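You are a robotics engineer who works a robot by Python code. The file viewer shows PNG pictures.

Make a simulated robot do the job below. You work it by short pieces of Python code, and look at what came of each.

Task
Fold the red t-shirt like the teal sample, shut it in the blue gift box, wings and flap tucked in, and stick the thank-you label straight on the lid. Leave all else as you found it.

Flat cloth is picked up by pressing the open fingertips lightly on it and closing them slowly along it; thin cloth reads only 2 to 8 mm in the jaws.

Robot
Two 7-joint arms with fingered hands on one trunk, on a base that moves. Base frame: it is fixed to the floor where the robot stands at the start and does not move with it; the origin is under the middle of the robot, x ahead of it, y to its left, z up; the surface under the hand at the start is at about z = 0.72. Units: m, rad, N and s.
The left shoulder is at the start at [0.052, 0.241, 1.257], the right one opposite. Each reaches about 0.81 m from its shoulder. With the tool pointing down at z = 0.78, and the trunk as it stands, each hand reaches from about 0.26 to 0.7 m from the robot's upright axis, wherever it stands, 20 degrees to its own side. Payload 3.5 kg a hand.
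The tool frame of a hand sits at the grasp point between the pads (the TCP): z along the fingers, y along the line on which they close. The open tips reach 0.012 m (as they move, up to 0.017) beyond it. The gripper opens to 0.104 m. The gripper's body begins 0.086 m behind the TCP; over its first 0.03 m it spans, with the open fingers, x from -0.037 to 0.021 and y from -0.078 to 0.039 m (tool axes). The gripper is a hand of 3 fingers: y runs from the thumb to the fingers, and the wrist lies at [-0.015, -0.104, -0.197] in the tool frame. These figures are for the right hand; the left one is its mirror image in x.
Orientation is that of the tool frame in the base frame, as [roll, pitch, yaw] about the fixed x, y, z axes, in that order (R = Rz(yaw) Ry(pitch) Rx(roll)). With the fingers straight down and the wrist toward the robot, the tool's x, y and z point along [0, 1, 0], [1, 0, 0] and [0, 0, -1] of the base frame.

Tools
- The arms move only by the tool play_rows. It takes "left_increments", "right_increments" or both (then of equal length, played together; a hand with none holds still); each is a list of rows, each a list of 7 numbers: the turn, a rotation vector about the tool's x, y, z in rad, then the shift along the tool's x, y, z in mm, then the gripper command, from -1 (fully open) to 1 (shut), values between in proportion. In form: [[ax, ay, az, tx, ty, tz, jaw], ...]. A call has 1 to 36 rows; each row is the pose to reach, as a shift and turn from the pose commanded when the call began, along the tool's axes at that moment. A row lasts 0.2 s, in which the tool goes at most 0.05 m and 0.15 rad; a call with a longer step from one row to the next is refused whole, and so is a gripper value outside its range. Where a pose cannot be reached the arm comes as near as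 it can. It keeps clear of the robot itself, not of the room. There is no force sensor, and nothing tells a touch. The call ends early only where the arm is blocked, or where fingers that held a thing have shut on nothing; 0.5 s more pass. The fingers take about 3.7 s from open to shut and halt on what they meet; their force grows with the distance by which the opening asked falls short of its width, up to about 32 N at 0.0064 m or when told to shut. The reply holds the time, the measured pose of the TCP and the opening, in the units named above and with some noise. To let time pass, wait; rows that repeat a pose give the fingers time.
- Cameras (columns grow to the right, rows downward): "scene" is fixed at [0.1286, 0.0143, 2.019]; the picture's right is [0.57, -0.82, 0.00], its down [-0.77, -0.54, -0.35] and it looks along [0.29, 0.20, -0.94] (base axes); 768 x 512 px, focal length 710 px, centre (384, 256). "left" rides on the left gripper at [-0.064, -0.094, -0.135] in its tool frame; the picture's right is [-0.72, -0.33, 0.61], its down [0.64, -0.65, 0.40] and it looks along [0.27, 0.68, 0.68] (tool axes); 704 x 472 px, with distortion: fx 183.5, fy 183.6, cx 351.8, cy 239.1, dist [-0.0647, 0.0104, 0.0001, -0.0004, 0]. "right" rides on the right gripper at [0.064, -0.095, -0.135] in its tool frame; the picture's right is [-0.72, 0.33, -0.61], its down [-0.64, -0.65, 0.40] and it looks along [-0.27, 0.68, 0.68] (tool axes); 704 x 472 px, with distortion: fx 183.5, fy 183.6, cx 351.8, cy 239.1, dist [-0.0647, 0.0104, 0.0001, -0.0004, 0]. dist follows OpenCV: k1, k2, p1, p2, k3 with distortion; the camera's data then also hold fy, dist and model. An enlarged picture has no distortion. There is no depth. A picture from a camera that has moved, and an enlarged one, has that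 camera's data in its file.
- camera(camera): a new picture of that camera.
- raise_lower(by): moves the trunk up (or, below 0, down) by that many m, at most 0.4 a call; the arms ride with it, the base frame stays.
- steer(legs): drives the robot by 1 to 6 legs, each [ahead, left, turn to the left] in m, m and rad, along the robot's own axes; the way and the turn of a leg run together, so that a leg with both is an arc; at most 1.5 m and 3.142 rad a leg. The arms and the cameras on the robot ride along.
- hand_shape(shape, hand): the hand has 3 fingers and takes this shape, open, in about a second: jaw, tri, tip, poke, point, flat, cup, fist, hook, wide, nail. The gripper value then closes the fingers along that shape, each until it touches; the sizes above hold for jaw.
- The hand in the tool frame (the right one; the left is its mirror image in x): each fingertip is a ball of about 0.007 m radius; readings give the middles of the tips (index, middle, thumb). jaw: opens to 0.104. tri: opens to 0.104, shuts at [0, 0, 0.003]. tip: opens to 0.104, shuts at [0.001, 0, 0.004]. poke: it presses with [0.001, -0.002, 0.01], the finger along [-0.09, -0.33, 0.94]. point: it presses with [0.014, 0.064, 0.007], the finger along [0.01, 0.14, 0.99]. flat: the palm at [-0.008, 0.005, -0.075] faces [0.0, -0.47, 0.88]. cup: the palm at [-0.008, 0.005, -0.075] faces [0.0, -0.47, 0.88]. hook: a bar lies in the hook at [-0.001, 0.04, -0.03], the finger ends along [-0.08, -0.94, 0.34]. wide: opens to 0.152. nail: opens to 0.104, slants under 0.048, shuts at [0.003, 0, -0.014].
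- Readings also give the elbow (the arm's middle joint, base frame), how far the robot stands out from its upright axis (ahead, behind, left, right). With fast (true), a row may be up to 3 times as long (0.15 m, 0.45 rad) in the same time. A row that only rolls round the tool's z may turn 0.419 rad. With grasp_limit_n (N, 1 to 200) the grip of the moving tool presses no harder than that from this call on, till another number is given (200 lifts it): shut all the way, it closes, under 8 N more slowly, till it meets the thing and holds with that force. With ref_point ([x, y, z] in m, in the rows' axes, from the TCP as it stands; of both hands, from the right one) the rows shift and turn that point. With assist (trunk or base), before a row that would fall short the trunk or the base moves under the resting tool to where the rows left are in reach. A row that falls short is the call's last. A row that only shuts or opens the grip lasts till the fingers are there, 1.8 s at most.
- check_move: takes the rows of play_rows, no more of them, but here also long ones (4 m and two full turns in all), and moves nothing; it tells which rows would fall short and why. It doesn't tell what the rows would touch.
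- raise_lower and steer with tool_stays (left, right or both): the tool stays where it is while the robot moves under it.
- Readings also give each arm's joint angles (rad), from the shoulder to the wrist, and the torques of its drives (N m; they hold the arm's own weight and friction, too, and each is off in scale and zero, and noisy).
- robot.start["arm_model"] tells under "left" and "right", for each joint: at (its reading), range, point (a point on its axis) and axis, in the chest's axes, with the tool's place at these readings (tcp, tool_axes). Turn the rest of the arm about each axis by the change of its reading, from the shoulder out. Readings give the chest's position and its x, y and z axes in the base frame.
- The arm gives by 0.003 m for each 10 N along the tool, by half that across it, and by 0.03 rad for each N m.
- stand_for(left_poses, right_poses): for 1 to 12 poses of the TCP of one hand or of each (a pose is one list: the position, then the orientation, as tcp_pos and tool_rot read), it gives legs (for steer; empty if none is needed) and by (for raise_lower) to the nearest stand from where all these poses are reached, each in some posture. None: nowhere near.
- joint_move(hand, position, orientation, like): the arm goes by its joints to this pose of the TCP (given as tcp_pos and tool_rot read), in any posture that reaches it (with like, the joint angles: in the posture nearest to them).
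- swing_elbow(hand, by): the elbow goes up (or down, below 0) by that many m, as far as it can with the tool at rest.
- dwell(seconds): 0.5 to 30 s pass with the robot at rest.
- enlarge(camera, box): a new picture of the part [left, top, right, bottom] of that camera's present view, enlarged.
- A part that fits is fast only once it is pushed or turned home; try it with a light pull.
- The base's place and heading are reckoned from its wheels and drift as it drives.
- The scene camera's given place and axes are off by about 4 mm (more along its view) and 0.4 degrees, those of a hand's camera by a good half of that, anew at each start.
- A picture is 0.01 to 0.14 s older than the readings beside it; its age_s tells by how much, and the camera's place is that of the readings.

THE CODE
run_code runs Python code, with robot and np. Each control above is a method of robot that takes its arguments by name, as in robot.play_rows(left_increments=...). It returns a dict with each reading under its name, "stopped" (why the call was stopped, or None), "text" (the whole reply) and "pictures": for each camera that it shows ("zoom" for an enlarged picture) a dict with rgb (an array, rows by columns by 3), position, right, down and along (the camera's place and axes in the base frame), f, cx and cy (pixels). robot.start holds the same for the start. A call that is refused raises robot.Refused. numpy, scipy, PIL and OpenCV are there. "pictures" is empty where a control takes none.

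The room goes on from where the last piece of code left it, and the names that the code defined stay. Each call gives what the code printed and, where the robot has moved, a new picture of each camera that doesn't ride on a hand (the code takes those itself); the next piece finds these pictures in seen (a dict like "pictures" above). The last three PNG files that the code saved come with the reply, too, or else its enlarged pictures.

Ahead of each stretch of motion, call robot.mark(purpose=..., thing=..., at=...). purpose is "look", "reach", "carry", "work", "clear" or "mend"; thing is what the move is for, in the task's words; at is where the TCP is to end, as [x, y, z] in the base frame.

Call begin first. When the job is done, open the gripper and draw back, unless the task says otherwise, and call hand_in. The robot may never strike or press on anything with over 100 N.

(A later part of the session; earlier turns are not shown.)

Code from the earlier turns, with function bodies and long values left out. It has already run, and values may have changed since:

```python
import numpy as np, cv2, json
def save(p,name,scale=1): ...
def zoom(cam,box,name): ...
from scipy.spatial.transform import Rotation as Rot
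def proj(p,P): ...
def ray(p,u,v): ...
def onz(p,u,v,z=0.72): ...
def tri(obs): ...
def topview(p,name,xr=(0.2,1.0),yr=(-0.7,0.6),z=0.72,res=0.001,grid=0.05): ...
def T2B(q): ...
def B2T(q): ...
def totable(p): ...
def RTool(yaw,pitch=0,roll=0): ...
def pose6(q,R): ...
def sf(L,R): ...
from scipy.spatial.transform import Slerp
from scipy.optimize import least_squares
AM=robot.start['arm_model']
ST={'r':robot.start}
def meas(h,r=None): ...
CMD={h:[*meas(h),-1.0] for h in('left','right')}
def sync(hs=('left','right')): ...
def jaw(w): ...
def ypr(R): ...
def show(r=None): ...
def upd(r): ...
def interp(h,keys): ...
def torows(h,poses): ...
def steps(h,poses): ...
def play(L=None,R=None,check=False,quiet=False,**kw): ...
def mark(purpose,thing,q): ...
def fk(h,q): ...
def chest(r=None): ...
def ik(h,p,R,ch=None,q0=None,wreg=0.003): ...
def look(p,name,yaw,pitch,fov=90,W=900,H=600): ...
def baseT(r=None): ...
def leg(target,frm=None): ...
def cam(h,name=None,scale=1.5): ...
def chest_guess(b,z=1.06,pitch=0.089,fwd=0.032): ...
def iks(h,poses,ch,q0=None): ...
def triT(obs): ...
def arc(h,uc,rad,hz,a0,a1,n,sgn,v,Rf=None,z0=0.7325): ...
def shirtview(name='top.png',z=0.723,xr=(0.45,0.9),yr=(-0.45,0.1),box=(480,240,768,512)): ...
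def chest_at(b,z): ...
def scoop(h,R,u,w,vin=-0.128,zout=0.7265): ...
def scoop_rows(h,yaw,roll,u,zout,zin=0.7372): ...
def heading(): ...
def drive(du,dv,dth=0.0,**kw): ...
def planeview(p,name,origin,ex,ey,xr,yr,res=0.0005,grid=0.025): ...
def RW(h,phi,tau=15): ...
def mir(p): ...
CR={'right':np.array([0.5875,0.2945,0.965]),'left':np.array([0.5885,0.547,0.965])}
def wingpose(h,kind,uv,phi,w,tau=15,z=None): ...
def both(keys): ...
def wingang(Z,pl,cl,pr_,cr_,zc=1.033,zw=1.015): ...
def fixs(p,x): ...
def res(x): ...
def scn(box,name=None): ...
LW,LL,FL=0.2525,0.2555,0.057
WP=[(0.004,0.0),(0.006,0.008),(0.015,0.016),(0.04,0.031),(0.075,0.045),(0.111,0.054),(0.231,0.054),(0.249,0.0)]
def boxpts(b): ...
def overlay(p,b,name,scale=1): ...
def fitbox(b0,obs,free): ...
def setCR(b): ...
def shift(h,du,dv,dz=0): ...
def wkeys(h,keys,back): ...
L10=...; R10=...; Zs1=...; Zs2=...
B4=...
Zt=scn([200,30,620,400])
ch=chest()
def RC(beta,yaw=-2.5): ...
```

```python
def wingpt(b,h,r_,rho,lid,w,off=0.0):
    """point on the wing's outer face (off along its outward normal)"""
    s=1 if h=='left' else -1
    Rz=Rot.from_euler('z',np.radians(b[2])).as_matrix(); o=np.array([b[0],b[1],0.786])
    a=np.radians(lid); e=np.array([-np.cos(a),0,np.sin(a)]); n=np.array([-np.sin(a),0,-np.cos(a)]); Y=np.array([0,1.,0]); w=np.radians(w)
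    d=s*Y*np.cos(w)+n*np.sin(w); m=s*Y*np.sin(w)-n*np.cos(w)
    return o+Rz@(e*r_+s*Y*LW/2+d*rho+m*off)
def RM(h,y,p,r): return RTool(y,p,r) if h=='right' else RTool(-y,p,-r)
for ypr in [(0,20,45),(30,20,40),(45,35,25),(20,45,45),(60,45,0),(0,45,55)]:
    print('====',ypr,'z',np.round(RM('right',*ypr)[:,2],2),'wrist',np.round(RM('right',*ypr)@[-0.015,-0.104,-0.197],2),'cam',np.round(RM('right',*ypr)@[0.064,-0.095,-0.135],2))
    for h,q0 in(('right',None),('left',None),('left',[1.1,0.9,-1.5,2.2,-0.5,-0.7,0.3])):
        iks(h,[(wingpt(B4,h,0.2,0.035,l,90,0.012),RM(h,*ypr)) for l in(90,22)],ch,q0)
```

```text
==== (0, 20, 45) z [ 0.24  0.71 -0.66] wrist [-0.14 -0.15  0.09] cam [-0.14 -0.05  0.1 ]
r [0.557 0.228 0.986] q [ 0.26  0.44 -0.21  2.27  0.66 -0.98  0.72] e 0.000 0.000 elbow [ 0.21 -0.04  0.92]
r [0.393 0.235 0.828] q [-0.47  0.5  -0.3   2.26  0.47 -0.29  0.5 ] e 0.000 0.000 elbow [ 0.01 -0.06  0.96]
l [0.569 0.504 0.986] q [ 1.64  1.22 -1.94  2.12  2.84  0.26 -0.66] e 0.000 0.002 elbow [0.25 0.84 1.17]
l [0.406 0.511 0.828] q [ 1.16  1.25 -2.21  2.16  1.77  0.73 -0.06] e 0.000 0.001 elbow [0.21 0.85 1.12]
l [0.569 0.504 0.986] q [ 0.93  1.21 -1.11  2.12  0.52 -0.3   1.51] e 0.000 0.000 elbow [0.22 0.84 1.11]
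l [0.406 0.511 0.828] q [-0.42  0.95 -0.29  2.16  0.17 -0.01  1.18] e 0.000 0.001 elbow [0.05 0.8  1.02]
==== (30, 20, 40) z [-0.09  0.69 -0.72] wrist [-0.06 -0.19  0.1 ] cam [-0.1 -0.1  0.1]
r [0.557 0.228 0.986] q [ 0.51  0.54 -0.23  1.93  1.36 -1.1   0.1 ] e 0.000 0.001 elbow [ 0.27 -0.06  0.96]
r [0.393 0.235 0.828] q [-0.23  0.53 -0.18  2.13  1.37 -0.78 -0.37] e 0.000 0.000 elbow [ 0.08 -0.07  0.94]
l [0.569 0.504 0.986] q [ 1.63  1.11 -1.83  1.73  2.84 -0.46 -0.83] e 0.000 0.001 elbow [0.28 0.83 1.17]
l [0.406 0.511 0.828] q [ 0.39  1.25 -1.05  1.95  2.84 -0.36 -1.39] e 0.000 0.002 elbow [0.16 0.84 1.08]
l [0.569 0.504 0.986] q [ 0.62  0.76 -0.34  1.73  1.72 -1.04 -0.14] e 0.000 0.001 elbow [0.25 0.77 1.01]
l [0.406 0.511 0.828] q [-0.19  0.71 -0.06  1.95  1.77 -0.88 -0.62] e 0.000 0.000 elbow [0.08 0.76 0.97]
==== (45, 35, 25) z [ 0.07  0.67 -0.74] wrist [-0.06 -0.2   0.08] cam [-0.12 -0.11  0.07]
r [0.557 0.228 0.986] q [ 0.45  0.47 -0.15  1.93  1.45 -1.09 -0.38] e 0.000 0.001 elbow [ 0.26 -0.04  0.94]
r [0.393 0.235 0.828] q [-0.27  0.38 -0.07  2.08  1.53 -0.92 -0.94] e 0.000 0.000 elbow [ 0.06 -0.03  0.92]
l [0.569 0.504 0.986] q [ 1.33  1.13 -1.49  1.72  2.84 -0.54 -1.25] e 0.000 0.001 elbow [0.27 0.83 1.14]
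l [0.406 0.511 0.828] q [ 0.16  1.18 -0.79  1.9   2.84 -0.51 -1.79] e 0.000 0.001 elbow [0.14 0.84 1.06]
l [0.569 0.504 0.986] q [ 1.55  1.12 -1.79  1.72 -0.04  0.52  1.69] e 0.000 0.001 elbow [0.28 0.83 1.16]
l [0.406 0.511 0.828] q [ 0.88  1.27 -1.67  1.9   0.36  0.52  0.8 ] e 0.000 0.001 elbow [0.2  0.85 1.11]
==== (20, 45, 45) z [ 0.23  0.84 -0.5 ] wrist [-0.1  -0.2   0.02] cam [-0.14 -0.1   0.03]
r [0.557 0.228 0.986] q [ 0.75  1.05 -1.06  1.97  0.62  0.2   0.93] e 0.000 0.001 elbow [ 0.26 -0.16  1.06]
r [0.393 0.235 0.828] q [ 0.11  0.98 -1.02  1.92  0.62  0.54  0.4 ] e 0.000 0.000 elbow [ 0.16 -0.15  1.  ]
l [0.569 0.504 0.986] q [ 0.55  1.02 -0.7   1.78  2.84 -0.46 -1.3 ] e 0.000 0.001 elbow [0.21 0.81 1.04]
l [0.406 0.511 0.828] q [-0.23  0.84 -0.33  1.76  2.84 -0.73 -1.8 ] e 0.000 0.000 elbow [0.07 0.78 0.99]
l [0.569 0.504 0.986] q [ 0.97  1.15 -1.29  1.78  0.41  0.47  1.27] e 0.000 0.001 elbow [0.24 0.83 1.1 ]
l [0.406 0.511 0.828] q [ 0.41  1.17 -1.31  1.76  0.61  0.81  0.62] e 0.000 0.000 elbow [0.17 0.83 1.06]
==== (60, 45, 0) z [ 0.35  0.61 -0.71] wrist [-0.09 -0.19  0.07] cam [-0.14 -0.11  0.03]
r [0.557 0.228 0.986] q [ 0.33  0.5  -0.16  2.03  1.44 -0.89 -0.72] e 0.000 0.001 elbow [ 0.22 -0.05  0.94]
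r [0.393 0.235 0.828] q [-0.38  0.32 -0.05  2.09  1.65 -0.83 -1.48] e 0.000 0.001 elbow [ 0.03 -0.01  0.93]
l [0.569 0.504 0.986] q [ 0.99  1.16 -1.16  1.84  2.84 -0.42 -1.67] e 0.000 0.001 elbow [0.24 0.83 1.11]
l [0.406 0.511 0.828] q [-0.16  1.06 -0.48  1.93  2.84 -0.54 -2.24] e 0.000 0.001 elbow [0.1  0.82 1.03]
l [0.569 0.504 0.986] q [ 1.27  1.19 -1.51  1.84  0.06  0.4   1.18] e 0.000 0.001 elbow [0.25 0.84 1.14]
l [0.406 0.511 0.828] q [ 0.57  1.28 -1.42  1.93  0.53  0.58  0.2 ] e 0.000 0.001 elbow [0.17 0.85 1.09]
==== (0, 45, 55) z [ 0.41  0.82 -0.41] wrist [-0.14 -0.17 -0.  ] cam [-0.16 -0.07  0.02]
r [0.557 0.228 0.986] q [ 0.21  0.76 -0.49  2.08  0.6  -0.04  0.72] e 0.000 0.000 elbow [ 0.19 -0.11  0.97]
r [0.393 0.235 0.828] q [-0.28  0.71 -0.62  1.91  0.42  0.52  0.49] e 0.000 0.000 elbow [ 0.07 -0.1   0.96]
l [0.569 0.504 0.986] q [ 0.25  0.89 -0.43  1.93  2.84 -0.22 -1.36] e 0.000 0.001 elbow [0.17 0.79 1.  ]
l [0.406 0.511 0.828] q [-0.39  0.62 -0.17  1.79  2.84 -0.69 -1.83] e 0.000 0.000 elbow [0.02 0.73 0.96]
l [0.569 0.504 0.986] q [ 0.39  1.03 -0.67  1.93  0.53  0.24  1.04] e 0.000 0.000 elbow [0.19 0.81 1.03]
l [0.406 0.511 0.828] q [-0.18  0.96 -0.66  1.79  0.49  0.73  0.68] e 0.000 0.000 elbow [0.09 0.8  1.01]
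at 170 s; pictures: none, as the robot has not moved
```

```python
FT=np.array([-0.0025,0.0315,0.004])
def flapframe(b):
    D=boxpts(b); c=(D['lidL']+D['lidR'])/2; Rz=Rot.from_euler('z',np.radians(b[2])).as_matrix(); return c,Rz
CC,RZ=flapframe(B4); print(CC)
def fpose(du,dz,beta):
    R=RC(beta,B4[2]); return CC+RZ@np.array([du,0,dz])-R@FT,R
RWG=lambda h:RM(h,22,20,45)
Rl0=CMD['left'][1]; print('left turn',np.degrees(np.linalg.norm(Rot.from_matrix(Rl0.T@RWG('left')).as_rotvec())))
def sl(Ra,Rb,t): return Slerp([0,1],Rot.from_matrix([Ra,Rb]))(t).as_matrix()
pw=wingpt(B4,'left',0.2,0.035,91.3,60.4,0.045); print(pw)
L=interp('left',[(3,[0.515,0.505,0.968],sl(Rl0,RWG('left'),0.1),jaw(0.03)),(10,[0.49,0.56,0.985],sl(Rl0,RWG('left'),0.5),jaw(0.015)),(19,pw+[-0.01,0.01,0.004],RWG('left'),jaw(0.002))])
p,R=fpose(-0.012,0.075,28); print(p)
Rr0=CMD['right'][1]
Rr=interp('right',[(3,[0.54,0.346,0.975],sl(Rr0,R,0.12),None),(11,[0.545,0.355,1.06],sl(Rr0,R,0.75),jaw(0.048)),(16,p,R,None)])
c=play(L,Rr,check=True)
q=iks('left',[(a,b) for a,b,_ in L[::2]],chest())
```

```text
[0.6038 0.3638 1.0414]
left turn 120.20913817677068
[0.6023 0.5467 0.9861]
[0.5736 0.3677 1.0905]
left max step [0.019 0.12 ] rows 19
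right max step [0.013 0.124] rows 19
left hand would fall short: row 8, 9, 10, 11, 12, 13, 14 (row 8: joint 3, 5 at its end (1 is at the shoulder); short by 0.006 m and 0.052 rad; another posture of the arm reaches the last pose; with assist the robot looks for a place from which the rows are in reach)
left fingertips at the last pose, as now bent (base frame): [[0.69, 0.436, 0.998], [0.699, 0.444, 0.986], [0.654, 0.464, 0.978]]
right fingertips at the last pose, as now bent (base frame): [[0.642, 0.273, 1.109], [0.639, 0.257, 1.109], [0.617, 0.272, 1.066]]
l [0.536 0.497 0.966] q [ 1.18  1.17 -1.69  2.39  2.62  0.68 -2.81] e 0.000 0.000 elbow [0.24 0.83 1.12]
l [0.515 0.505 0.968] q [ 1.19  1.25 -1.67  2.46  2.69  0.65 -2.73] e 0.000 0.000 elbow [0.22 0.84 1.13]
l [0.504 0.521 0.972] q [ 1.29  1.36 -1.71  2.49  2.84  0.52 -2.57] e 0.000 0.000 elbow [0.2  0.86 1.15]
l [0.496 0.542 0.978] q [ 2.07  1.44 -2.44  2.46  2.84  0.35 -2.24] e 0.000 0.003 elbow [0.18 0.86 1.19]
l [0.491 0.558 0.984] q [ 2.21  1.51 -2.55  2.38  2.84  0.15 -2.02] e 0.007 0.049 elbow [0.16 0.87 1.19]
l [0.492 0.56  0.986] q [ 2.26  1.54 -2.48  2.31  1.52 -0.14 -0.4 ] e 0.001 0.008 elbow [0.16 0.87 1.19]
l [0.503 0.56  0.988] q [ 2.04  1.48 -2.25  2.2   2.2  -0.18 -0.82] e 0.000 0.002 elbow [0.17 0.86 1.19]
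l [0.525 0.559 0.989] q [ 1.83  1.4  -2.03  2.04  2.64 -0.28 -1.02] e 0.000 0.001 elbow [0.2  0.86 1.19]
l [0.555 0.558 0.99 ] q [ 1.67  1.29 -1.87  1.84  2.84 -0.41 -0.99] e 0.000 0.000 elbow [0.23 0.85 1.18]
l [0.592 0.557 0.99 ] q [ 1.45  1.16 -1.61  1.6   2.84 -0.57 -0.79] e 0.000 0.000 elbow [0.26 0.83 1.15]
at 170 s; pictures: scene
```

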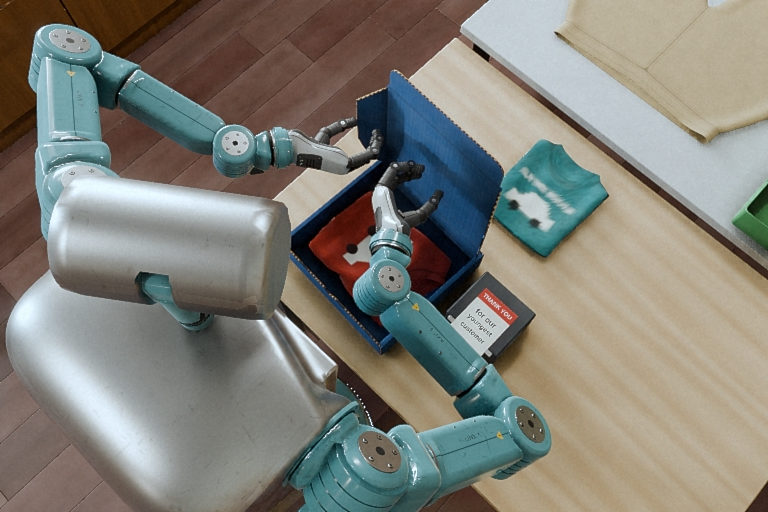

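```python
ch=chest(); c0,C0=ch
def fkT(h,q,ch=None):
    c,C=ch or chest(); a,B,pts=fk(h,q); return C@a+c,C@B
ql0=np.array(ST['r']['left_joint angles'])
pw=wingpt(B4,'left',0.2,0.035,91.3,60.4,0.04)+[-0.008,0.006,0.002]
qT=ik('left',pw,RWG('left'),ch,[0.7,0.85,-0.5,1.75,1.7,-0.9,0.0])[0]; print(qT)
q1=ik('left',np.array([0.52,0.51,0.97]),sl(Rl0,RWG('left'),0.05),ch,ql0)[0]
for t in np.linspace(0,1,11):
    q=q1+(qT-q1)*t; p_,R_=fkT('left',q); print(round(t,1),np.round(p_,3),np.round(R_[:,2],2),np.round(q,2))
```

```text
[ 0.6306  0.8456 -0.3581  1.6181  1.8821 -0.9528 -0.2012]
0.0 [0.52 0.51 0.97] [ 0.94  0.08 -0.34] [ 1.18  1.25 -1.68  2.45  2.61  0.65 -2.77]
0.1 [0.538 0.485 0.984] [ 0.92 -0.06 -0.38] [ 1.12  1.21 -1.55  2.37  2.53  0.49 -2.52]
0.2 [0.551 0.465 0.997] [ 0.88 -0.19 -0.43] [ 1.07  1.17 -1.42  2.28  2.46  0.33 -2.26]
0.3 [0.561 0.451 1.007] [ 0.82 -0.31 -0.48] [ 1.01  1.13 -1.29  2.2   2.39  0.17 -2.  ]
0.4 [0.57  0.444 1.014] [ 0.73 -0.42 -0.54] [ 0.96  1.09 -1.15  2.12  2.32  0.01 -1.74]
0.5 [0.577 0.446 1.018] [ 0.62 -0.5  -0.6 ] [ 0.9   1.05 -1.02  2.03  2.24 -0.15 -1.49]
0.6 [0.583 0.454 1.019] [ 0.5  -0.56 -0.66] [ 0.85  1.01 -0.89  1.95  2.17 -0.31 -1.23]
0.7 [0.589 0.47  1.016] [ 0.36 -0.61 -0.71] [ 0.79  0.97 -0.76  1.87  2.1  -0.47 -0.97]
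0.8 [0.592 0.492 1.01 ] [ 0.22 -0.65 -0.73] [ 0.74  0.93 -0.62  1.78  2.03 -0.63 -0.72]
0.9 [0.594 0.518 1.001] [ 0.08 -0.69 -0.72] [ 0.69  0.89 -0.49  1.7   1.95 -0.79 -0.46]
1.0 [0.592 0.548 0.988] [-0.04 -0.75 -0.66] [ 0.63  0.85 -0.36  1.62  1.88 -0.95 -0.2 ]
at 170 s; pictures: none, as the robot has not moved
```

```python
def jointish(h,P,qa,qb,ts,ch,nidx=(0,1,2,3)):
    """rows with TCP at P[i]; wrist joints and arm posture follow the joint blend as near as they can"""
    out=[];Q=[]
    for p_,t in zip(P,ts):
        qr=qa+(qb-qa)*t; Rr_=fkT(h,qr,ch)[1]
        def f(q):
            a,B=fkT(h,q,ch); return np.r_[(a-p_)*30,(q-qr)*[0.3,0.3,0.6,0.2,2,2,2],Rot.from_matrix(Rr_.T@B).as_rotvec()*0.3]
        q=least_squares(f,qr).x; Q.append(q); out.append(fkT(h,q,ch)[1])
    return out,Q
n=21
Lp=interp('left',[(3,[0.525,0.51,0.968],None,jaw(0.03)),(8,[0.515,0.555,0.985],None,jaw(0.02)),(14,[0.545,0.575,1.0],None,jaw(0.01)),(n,pw,None,jaw(0.002))])
s=np.linspace(0,1,n+1)[1:]; ts=0.5*s+0.5*(3*s**2-2*s**3)
Rs_,Q=jointish('left',[x[0] for x in Lp],ql0,qT,ts,ch)
Rs_[-1]=RWG('left')
L=[(a[0],R_,a[2]) for a,R_ in zip(Lp,Rs_)]
for x,q in list(zip(L,Q))[::2]: print(np.round(x[0],3),np.round(x[1][:,2],2),np.round(x[1][:,1],2),np.round(q,2))
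c=play(L,Rr,check=True)
```

```text
[0.539 0.499 0.965] [ 0.95  0.06 -0.3 ] [ 0.08 -1.    0.05] [ 1.16  1.18 -1.66  2.37  2.57  0.64 -2.78]
[0.525 0.51  0.968] [ 0.92  0.01 -0.38] [ 0.08 -0.98  0.17] [ 1.08  1.28 -1.57  2.39  2.51  0.52 -2.59]
[0.519 0.528 0.974] [ 0.89 -0.05 -0.46] [ 0.1  -0.96  0.28] [ 1.    1.38 -1.45  2.38  2.45  0.37 -2.34]
[0.515 0.548 0.982] [ 0.83 -0.11 -0.55] [ 0.12 -0.93  0.36] [ 0.94  1.47 -1.31  2.35  2.38  0.2  -2.06]
[0.516 0.56  0.988] [ 0.74 -0.18 -0.65] [ 0.16 -0.89  0.42] [ 0.88  1.51 -1.16  2.29  2.3   0.01 -1.76]
[0.526 0.569 0.995] [ 0.62 -0.24 -0.75] [ 0.23 -0.85  0.47] [ 0.82  1.48 -0.99  2.2   2.22 -0.19 -1.44]
[0.539 0.574 0.999] [ 0.48 -0.31 -0.82] [ 0.35 -0.79  0.5 ] [ 0.76  1.4  -0.82  2.08  2.14 -0.38 -1.13]
[0.551 0.574 1.   ] [ 0.32 -0.4  -0.86] [ 0.5  -0.7   0.51] [ 0.69  1.29 -0.66  1.97  2.06 -0.56 -0.84]
[0.563 0.57  0.998] [ 0.17 -0.52 -0.84] [ 0.66 -0.58  0.49] [ 0.65  1.14 -0.52  1.85  1.99 -0.72 -0.58]
[0.577 0.562 0.995] [ 0.05 -0.64 -0.77] [ 0.78 -0.45  0.43] [ 0.62  0.99 -0.42  1.73  1.93 -0.86 -0.36]
[0.592 0.549 0.988] [-0.04 -0.75 -0.66] [ 0.87 -0.35  0.34] [ 0.63  0.85 -0.36  1.62  1.88 -0.95 -0.2 ]
left max step [0.012 0.138] rows 21
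right max step [0.013 0.124] rows 21
every row is in reach
left fingertips at the last pose, as now bent (base frame): [[0.688, 0.428, 0.996], [0.698, 0.436, 0.984], [0.652, 0.456, 0.976]]
right fingertips at the last pose, as now bent (base frame): [[0.642, 0.273, 1.109], [0.639, 0.257, 1.109], [0.617, 0.272, 1.066]]
at 170 s; pictures: scene
```

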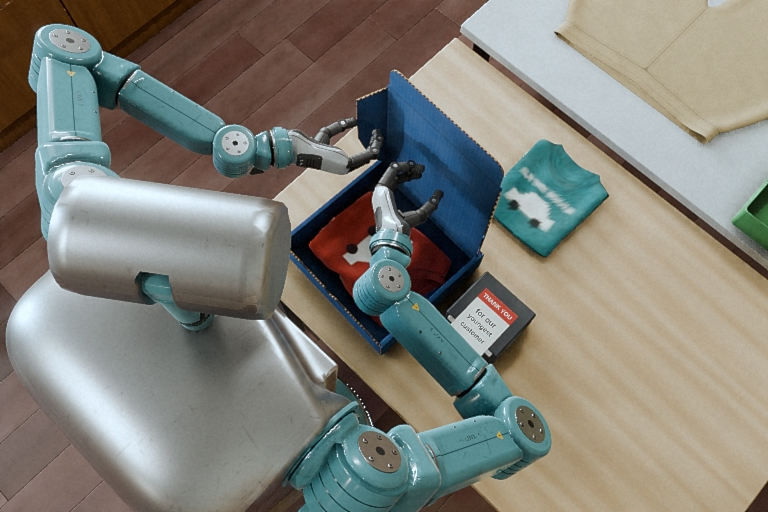

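```python
mark('reach','front flap of the blue gift box',Rr[-1][0])
r=play(L,Rr)
ps=scn([280,40,540,300],'a.png'); pr=cam('right','b.png'); pl=cam('left','c.png')
overlay(ps,B4,'a.png'); overlay(pr,B4,'b.png',1.5); overlay(pl,B4,'c.png',1.5)
```

```text
t 175.0 stopped None base [0.1178, 0.3062, -0.135] chestT [0.1157 0.3236 1.1945] ax [0.9819, -0.1314, -0.1366]
left pos [0.5913 0.5478 0.986 ] err mm [-0.3 -0.7 -2.2] rot err [ 0.001  0.001 -0.005] w 0.0 elbow [0.254 0.829 1.114]
    q [1.103, 1.129, -1.157, 1.625, 2.482, -0.609, -0.524] tau [9.17, 4.08, 5.78, 0.9, 0.36, 0.36, 0.01] tips [[-0.0058, 0.0042, 0.0037], [0.0109, 0.0033, 0.0038], [-0.0005, -0.007, 0.0024]]
right pos [0.5741 0.3675 1.0887] err mm [ 0.5 -0.2 -1.8] rot err [ 0.006 -0.003 -0.002] w 0.0474 elbow [0.304 0.131 0.94 ]
    q [0.667, -0.059, -1.093, 1.998, -1.073, -1.407, 0.925] tau [7.49, -4.8, 1.92, 3.34, -0.73, 0.64, -0.05] tips [[0.0061, 0.0309, 0.005], [-0.011, 0.0311, 0.0034], [0.0001, -0.0318, 0.0035]]
at 175 s; pictures: scene, a.png, b.png, c.png
```

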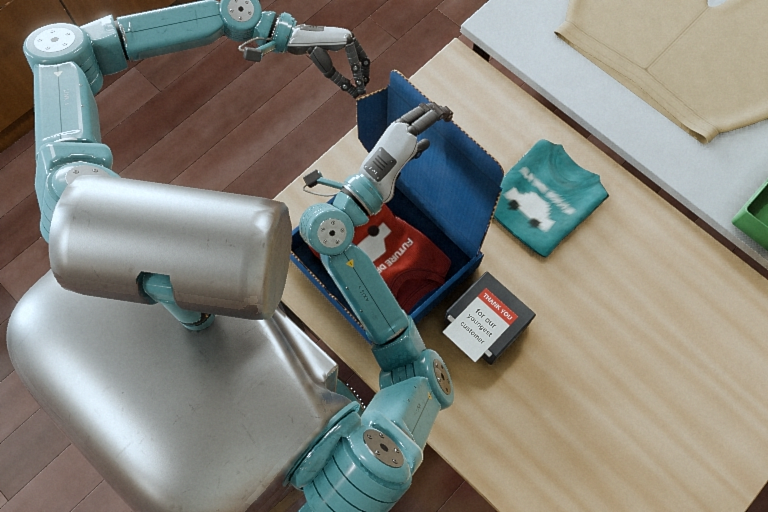

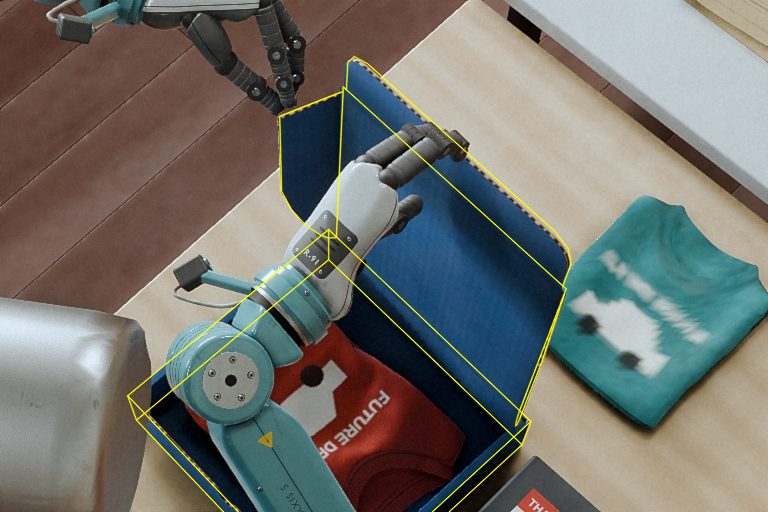

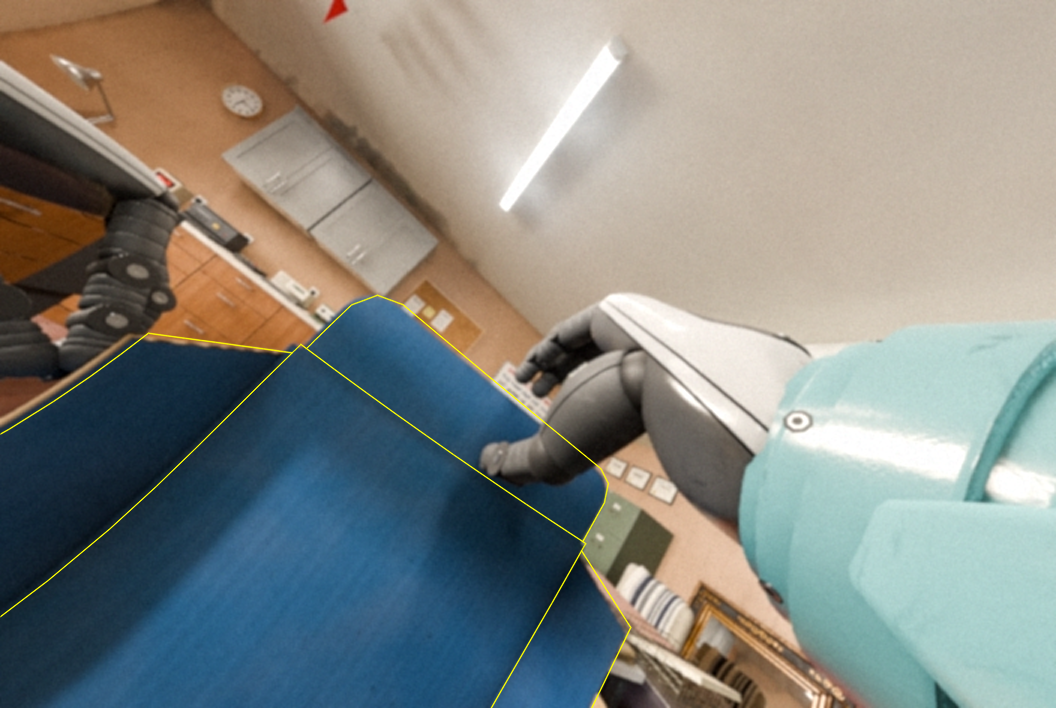

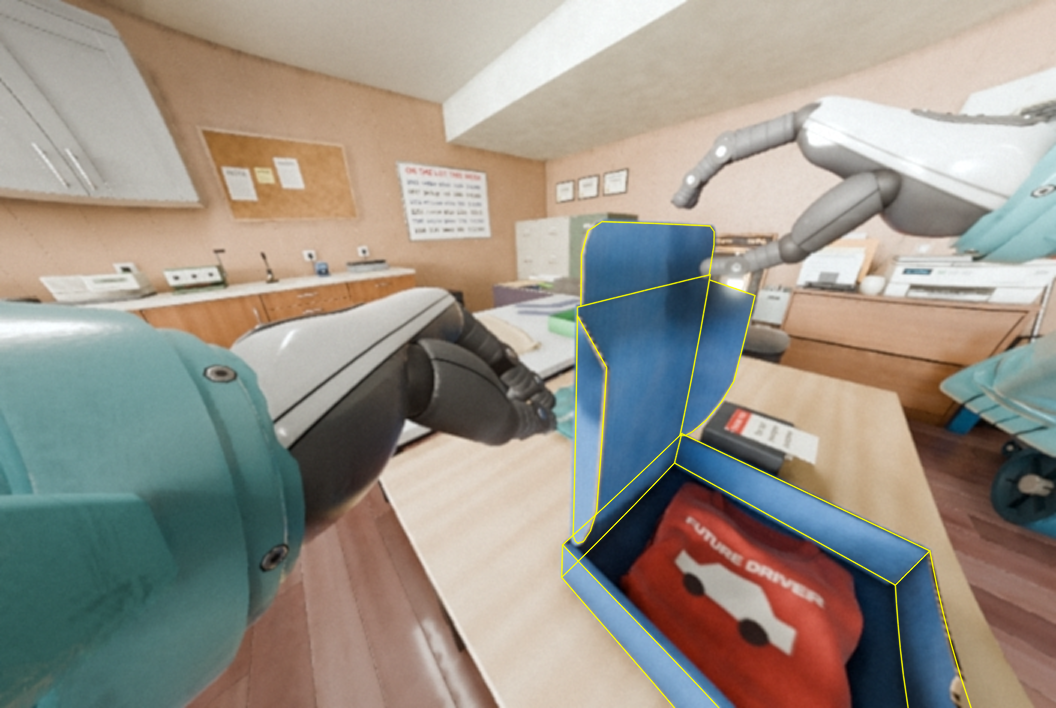

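```python
K=[(3,0.013,0.072,28),(6,0.018,0.050,26),(8,0.006,0.049,14),(10,-0.008,0.0455,1),(12,-0.018,0.038,0),(14,-0.026,0.029,0),(16,-0.032,0.017,0)]
Rr=interp('right',[(t,*fpose(a,b,be),None) for t,a,b,be in K])
c=play(None,Rr,check=True)
if 'every row is in reach' in c['text']:
    mark('work','fold the front flap of the blue gift box',Rr[-1][0])
    r=play(None,Rr)
    ps=scn([280,40,540,300],'a.png'); pr=cam('right','b.png'); pl=cam('left','c.png')
    b=np.array(B4); b[6]=70
    overlay(ps,b,'a.png'); overlay(pr,b,'b.png',1.5); overlay(pl,b,'c.png',1.5)
```

```text
right max step [0.011 0.113] rows 16
every row is in reach
right fingertips at the last pose, as now bent (base frame): [[0.625, 0.277, 1.056], [0.622, 0.26, 1.056], [0.623, 0.271, 0.993]]
t 178.7 stopped None base [0.1178, 0.3062, -0.135] chestT [0.1152 0.3235 1.1946] ax [0.9819, -0.1314, -0.1361]
left pos [0.591  0.5475 0.9864] err mm [-0.7 -1.  -1.8] rot err [ 0.001  0.001 -0.005] w 0.0 elbow [0.254 0.829 1.115]
    q [1.103, 1.129, -1.157, 1.625, 2.482, -0.609, -0.524] tau [9.31, 4.43, 5.8, 1.05, 0.45, 0.26, 0.03] tips [[-0.0071, 0.0042, 0.0047], [0.0112, 0.0023, 0.0042], [0.0013, -0.0048, 0.0006]]
right pos [0.5668 0.3681 1.0283] err mm [-1.1  0.1  1.4] rot err [-0.001  0.004 -0.002] w 0.0499 elbow [0.305 0.089 0.936]
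    q [0.684, 0.091, -1.37, 1.588, -1.663, -1.431, 1.621] tau [4.31, -2.33, 1.55, 1.25, 0.6, 0.12, -0.15] tips [[0.0056, 0.0339, 0.0038], [-0.0109, 0.0343, 0.0046], [0.0001, -0.0318, 0.0035]]
at 179 s; pictures: scene, a.png, b.png, c.png
```

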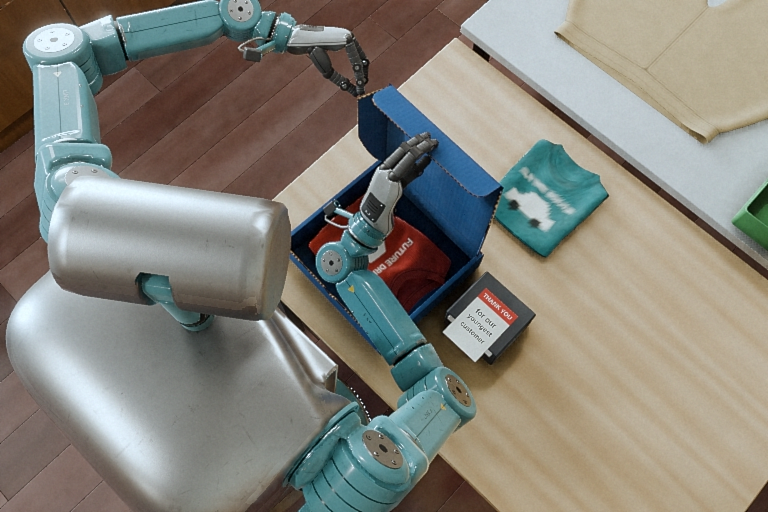

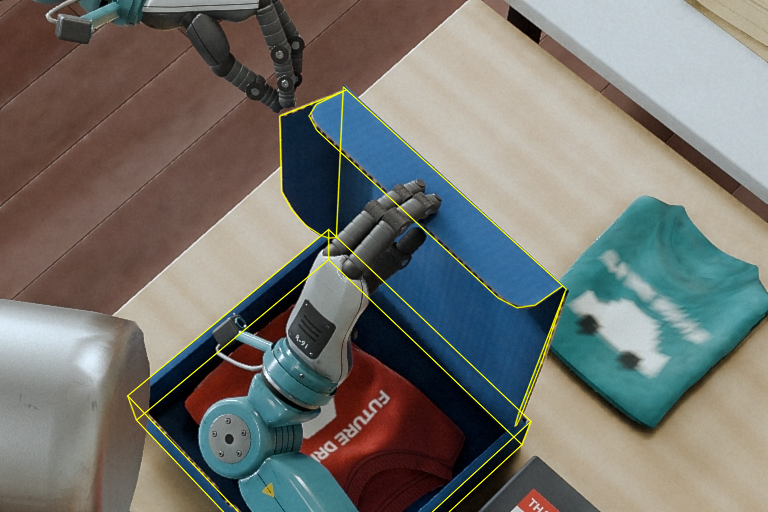

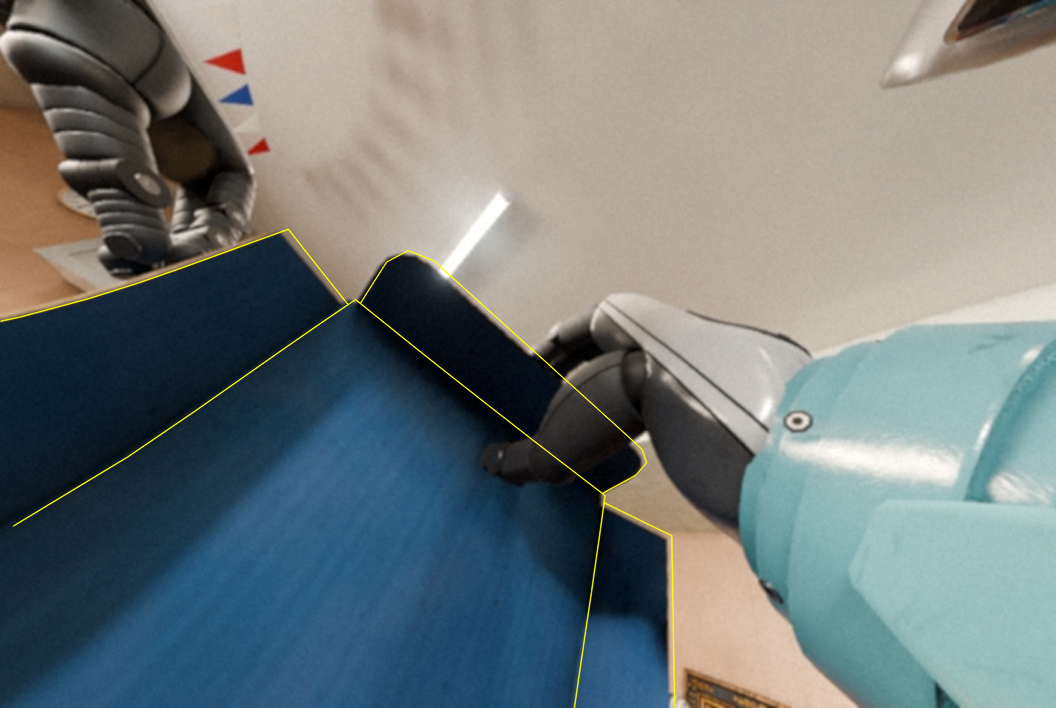

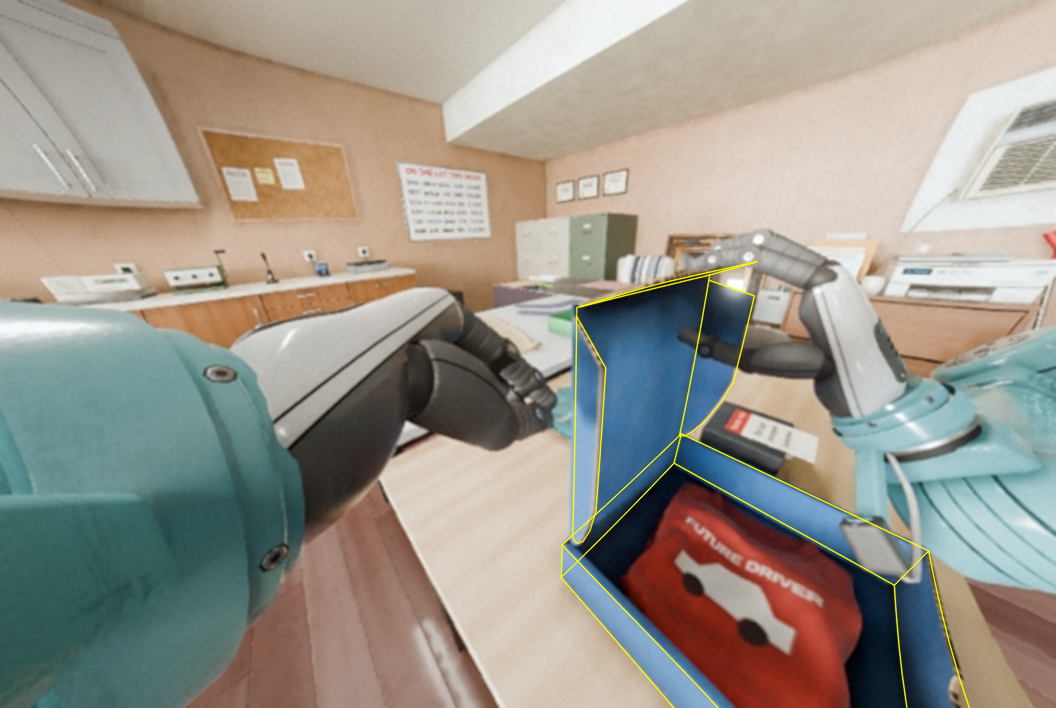

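```python
K=[(2,-0.035,0.004,0),(4,-0.0335,-0.0085,0),(7,-0.0285,-0.019,0)]
Rr=interp('right',[(t,*fpose(a,b,be),None) for t,a,b,be in K])
r=play(None,Rr)
ps=scn([280,40,540,300],'a.png'); pr=cam('right','b.png'); pl=cam('left','c.png')
b=np.array(B4); b[6]=130
overlay(ps,b,'a.png'); overlay(pr,b,'b.png',1.5); overlay(pl,b,'c.png',1.5)
```

```text
t 180.7 stopped None base [0.1178, 0.3062, -0.135] chestT [0.1151 0.3236 1.1947] ax [0.982, -0.1314, -0.1361]
left pos [0.5909 0.5476 0.9863] err mm [-0.7 -0.9 -1.9] rot err [ 0.001  0.001 -0.005] w 0.0 elbow [0.254 0.829 1.115]
    q [1.103, 1.129, -1.157, 1.625, 2.482, -0.609, -0.524] tau [9.24, 4.15, 5.82, 1.07, 0.47, 0.26, 0.05] tips [[-0.0071, 0.0042, 0.0047], [0.0112, 0.0023, 0.0042], [0.0013, -0.0048, 0.0006]]
right pos [0.5708 0.3681 0.9929] err mm [-0.7  0.3  2. ] rot err [-0.005  0.004 -0.003] w 0.0478 elbow [0.299 0.095 0.933]
    q [0.663, 0.07, -1.389, 1.45, -1.705, -1.468, 1.738] tau [4.78, -2.82, 1.8, 1.19, 0.82, 0.23, -0.13] tips [[0.0052, 0.0299, 0.0044], [-0.0106, 0.0313, 0.0047], [0.0001, -0.0318, 0.0035]]
at 181 s; pictures: scene, a.png, b.png, c.png
```

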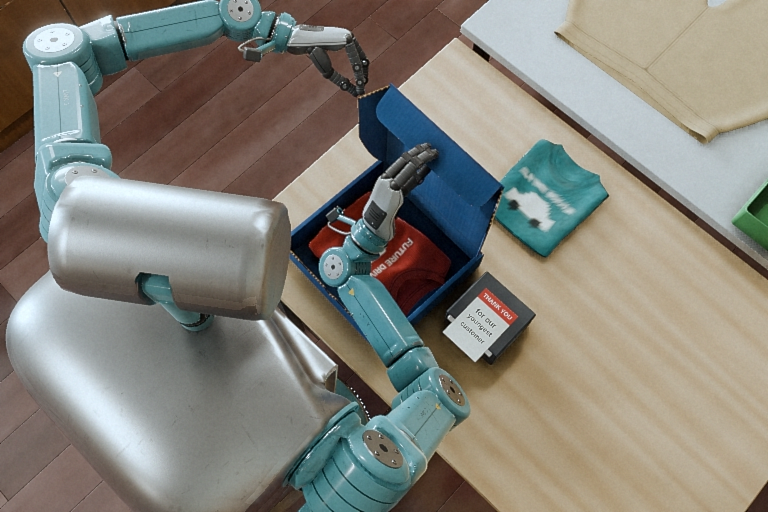

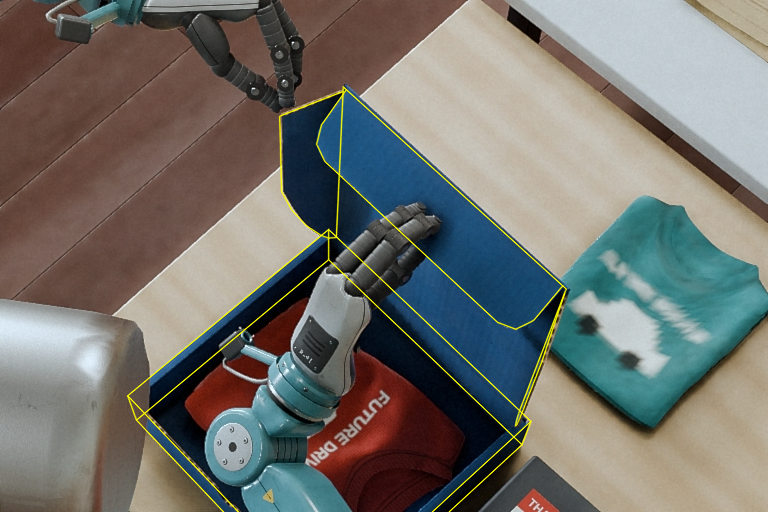

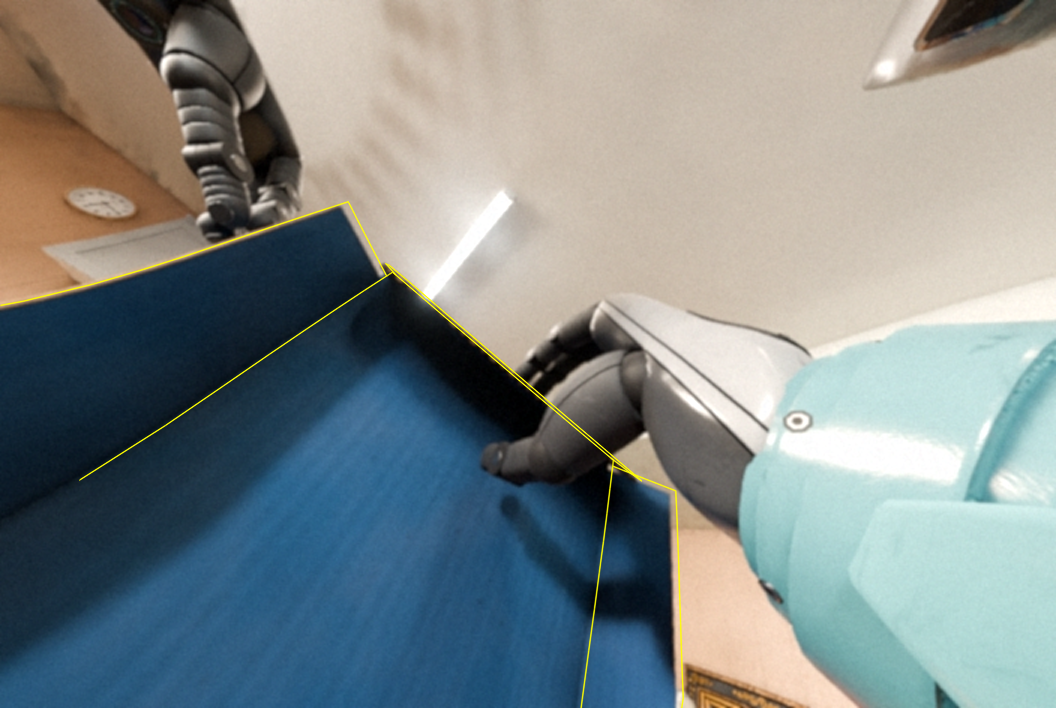

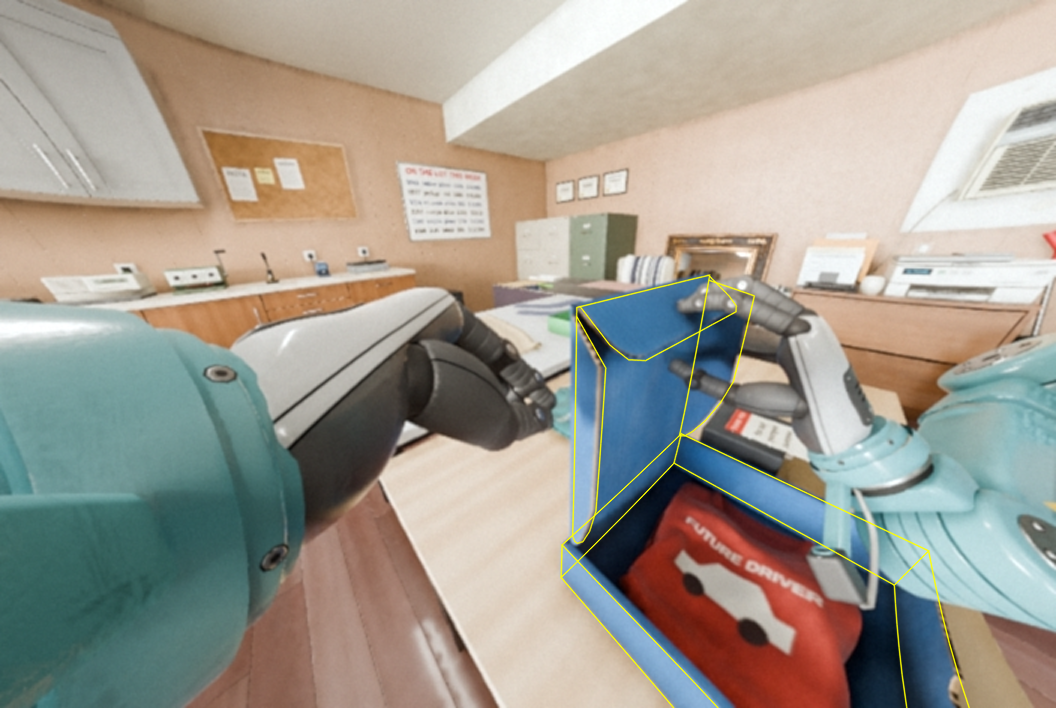

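```python
pz=zoom('left',[360,170,520,276],'a.png'); b=np.array(B4); b[3]=91.7; b[6]=130; overlay(pz,b,'b.png',1.5)
D=boxpts(b); print({n:np.round(proj(pz,T2B(D[n]))[0],1) for n in('FL0','FL1','FL2','FL3','FR0','FR3','WL6','WL7')}); save(pz,'a.png',1.5)
```

```text
{'FL0': array([104.4, 161.5]), 'FL1': array([186.4, 266.2]), 'FL2': array([238.9, 306.3]), 'FL3': array([287. , 308.6]), 'FR0': array([474.5,  68.5]), 'FR3': array([555.2, 170.5]), 'WL6': array([174. , 328.3]), 'WL7': array([ 94.7, 188.1])}
at 181 s; pictures: b.png, a.png
```

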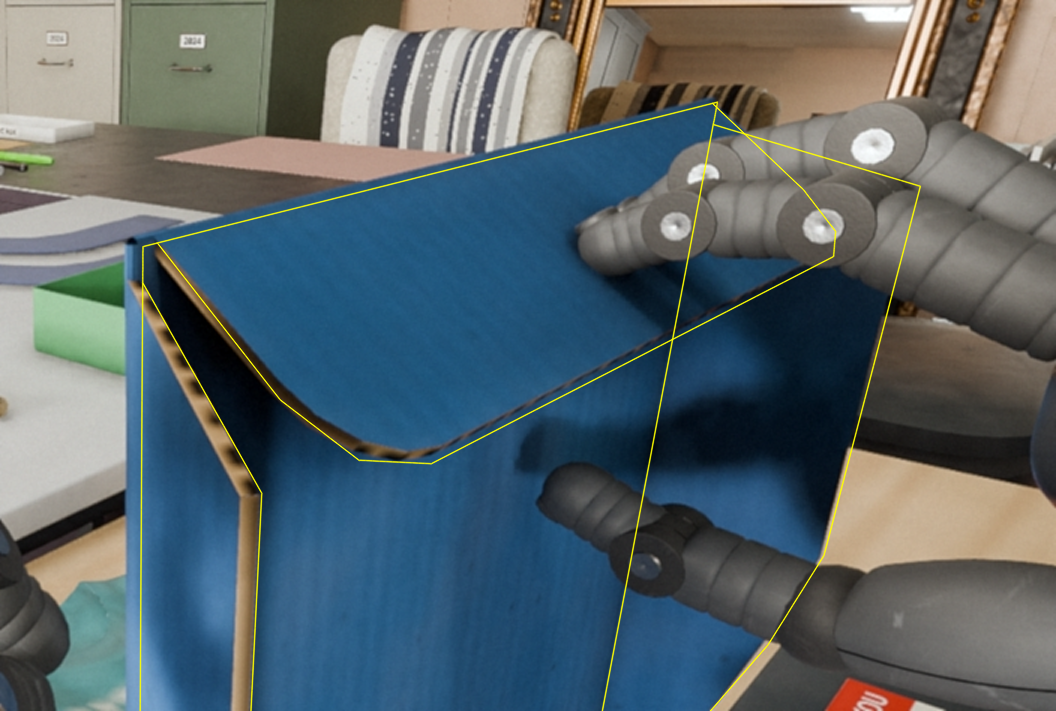

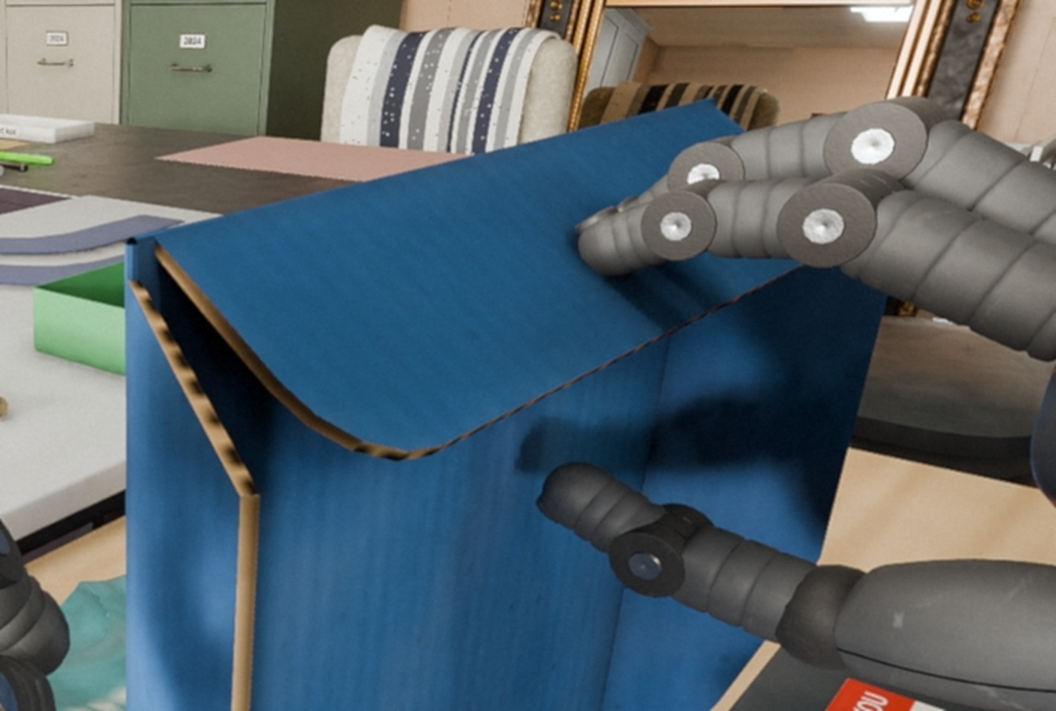

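```python
K=[(2,-0.0265,-0.0225,0),(3,-0.0265,-0.0225,0),(5,-0.033,-0.008,0),(7,-0.038,0.008,2),(9,-0.046,0.02,6)]
Rr=interp('right',[(t,*fpose(a,b,be),None) for t,a,b,be in K])
r=play(None,Rr)
pz=zoom('left',[360,170,520,276],'a.png'); b=np.array(B4); b[3]=91.5; b[6]=100; overlay(pz,b,'a.png',1.5)
ps=scn([280,40,540,300],'b.png'); overlay(ps,b,'b.png')
```

```text
t 183.0 stopped None base [0.1178, 0.3062, -0.135] chestT [0.1158 0.3236 1.1946] ax [0.9819, -0.1314, -0.1366]
left pos [0.5915 0.5476 0.9861] err mm [-0.2 -0.9 -2.1] rot err [ 0.001  0.001 -0.005] w 0.0 elbow [0.254 0.829 1.115]
    q [1.103, 1.129, -1.157, 1.625, 2.482, -0.609, -0.524] tau [9.36, 4.19, 5.8, 1.17, 0.44, 0.27, 0.07] tips [[-0.0066, 0.0036, 0.005], [0.0112, 0.0023, 0.0042], [0.0013, -0.0048, 0.0006]]
right pos [0.5515 0.3689 1.0297] err mm [ 0.8  0.2 -0.8] rot err [ 0.    -0.001  0.   ] w 0.0469 elbow [0.29  0.09  0.928]
    q [0.627, 0.087, -1.344, 1.716, -1.595, -1.405, 1.485] tau [6.79, -4.63, 2.41, 3.49, -0.78, -0.02, -0.02] tips [[0.006, 0.0308, 0.0045], [-0.0106, 0.0313, 0.0047], [0.0001, -0.0318, 0.0035]]
at 183 s; pictures: scene, a.png, b.png
```

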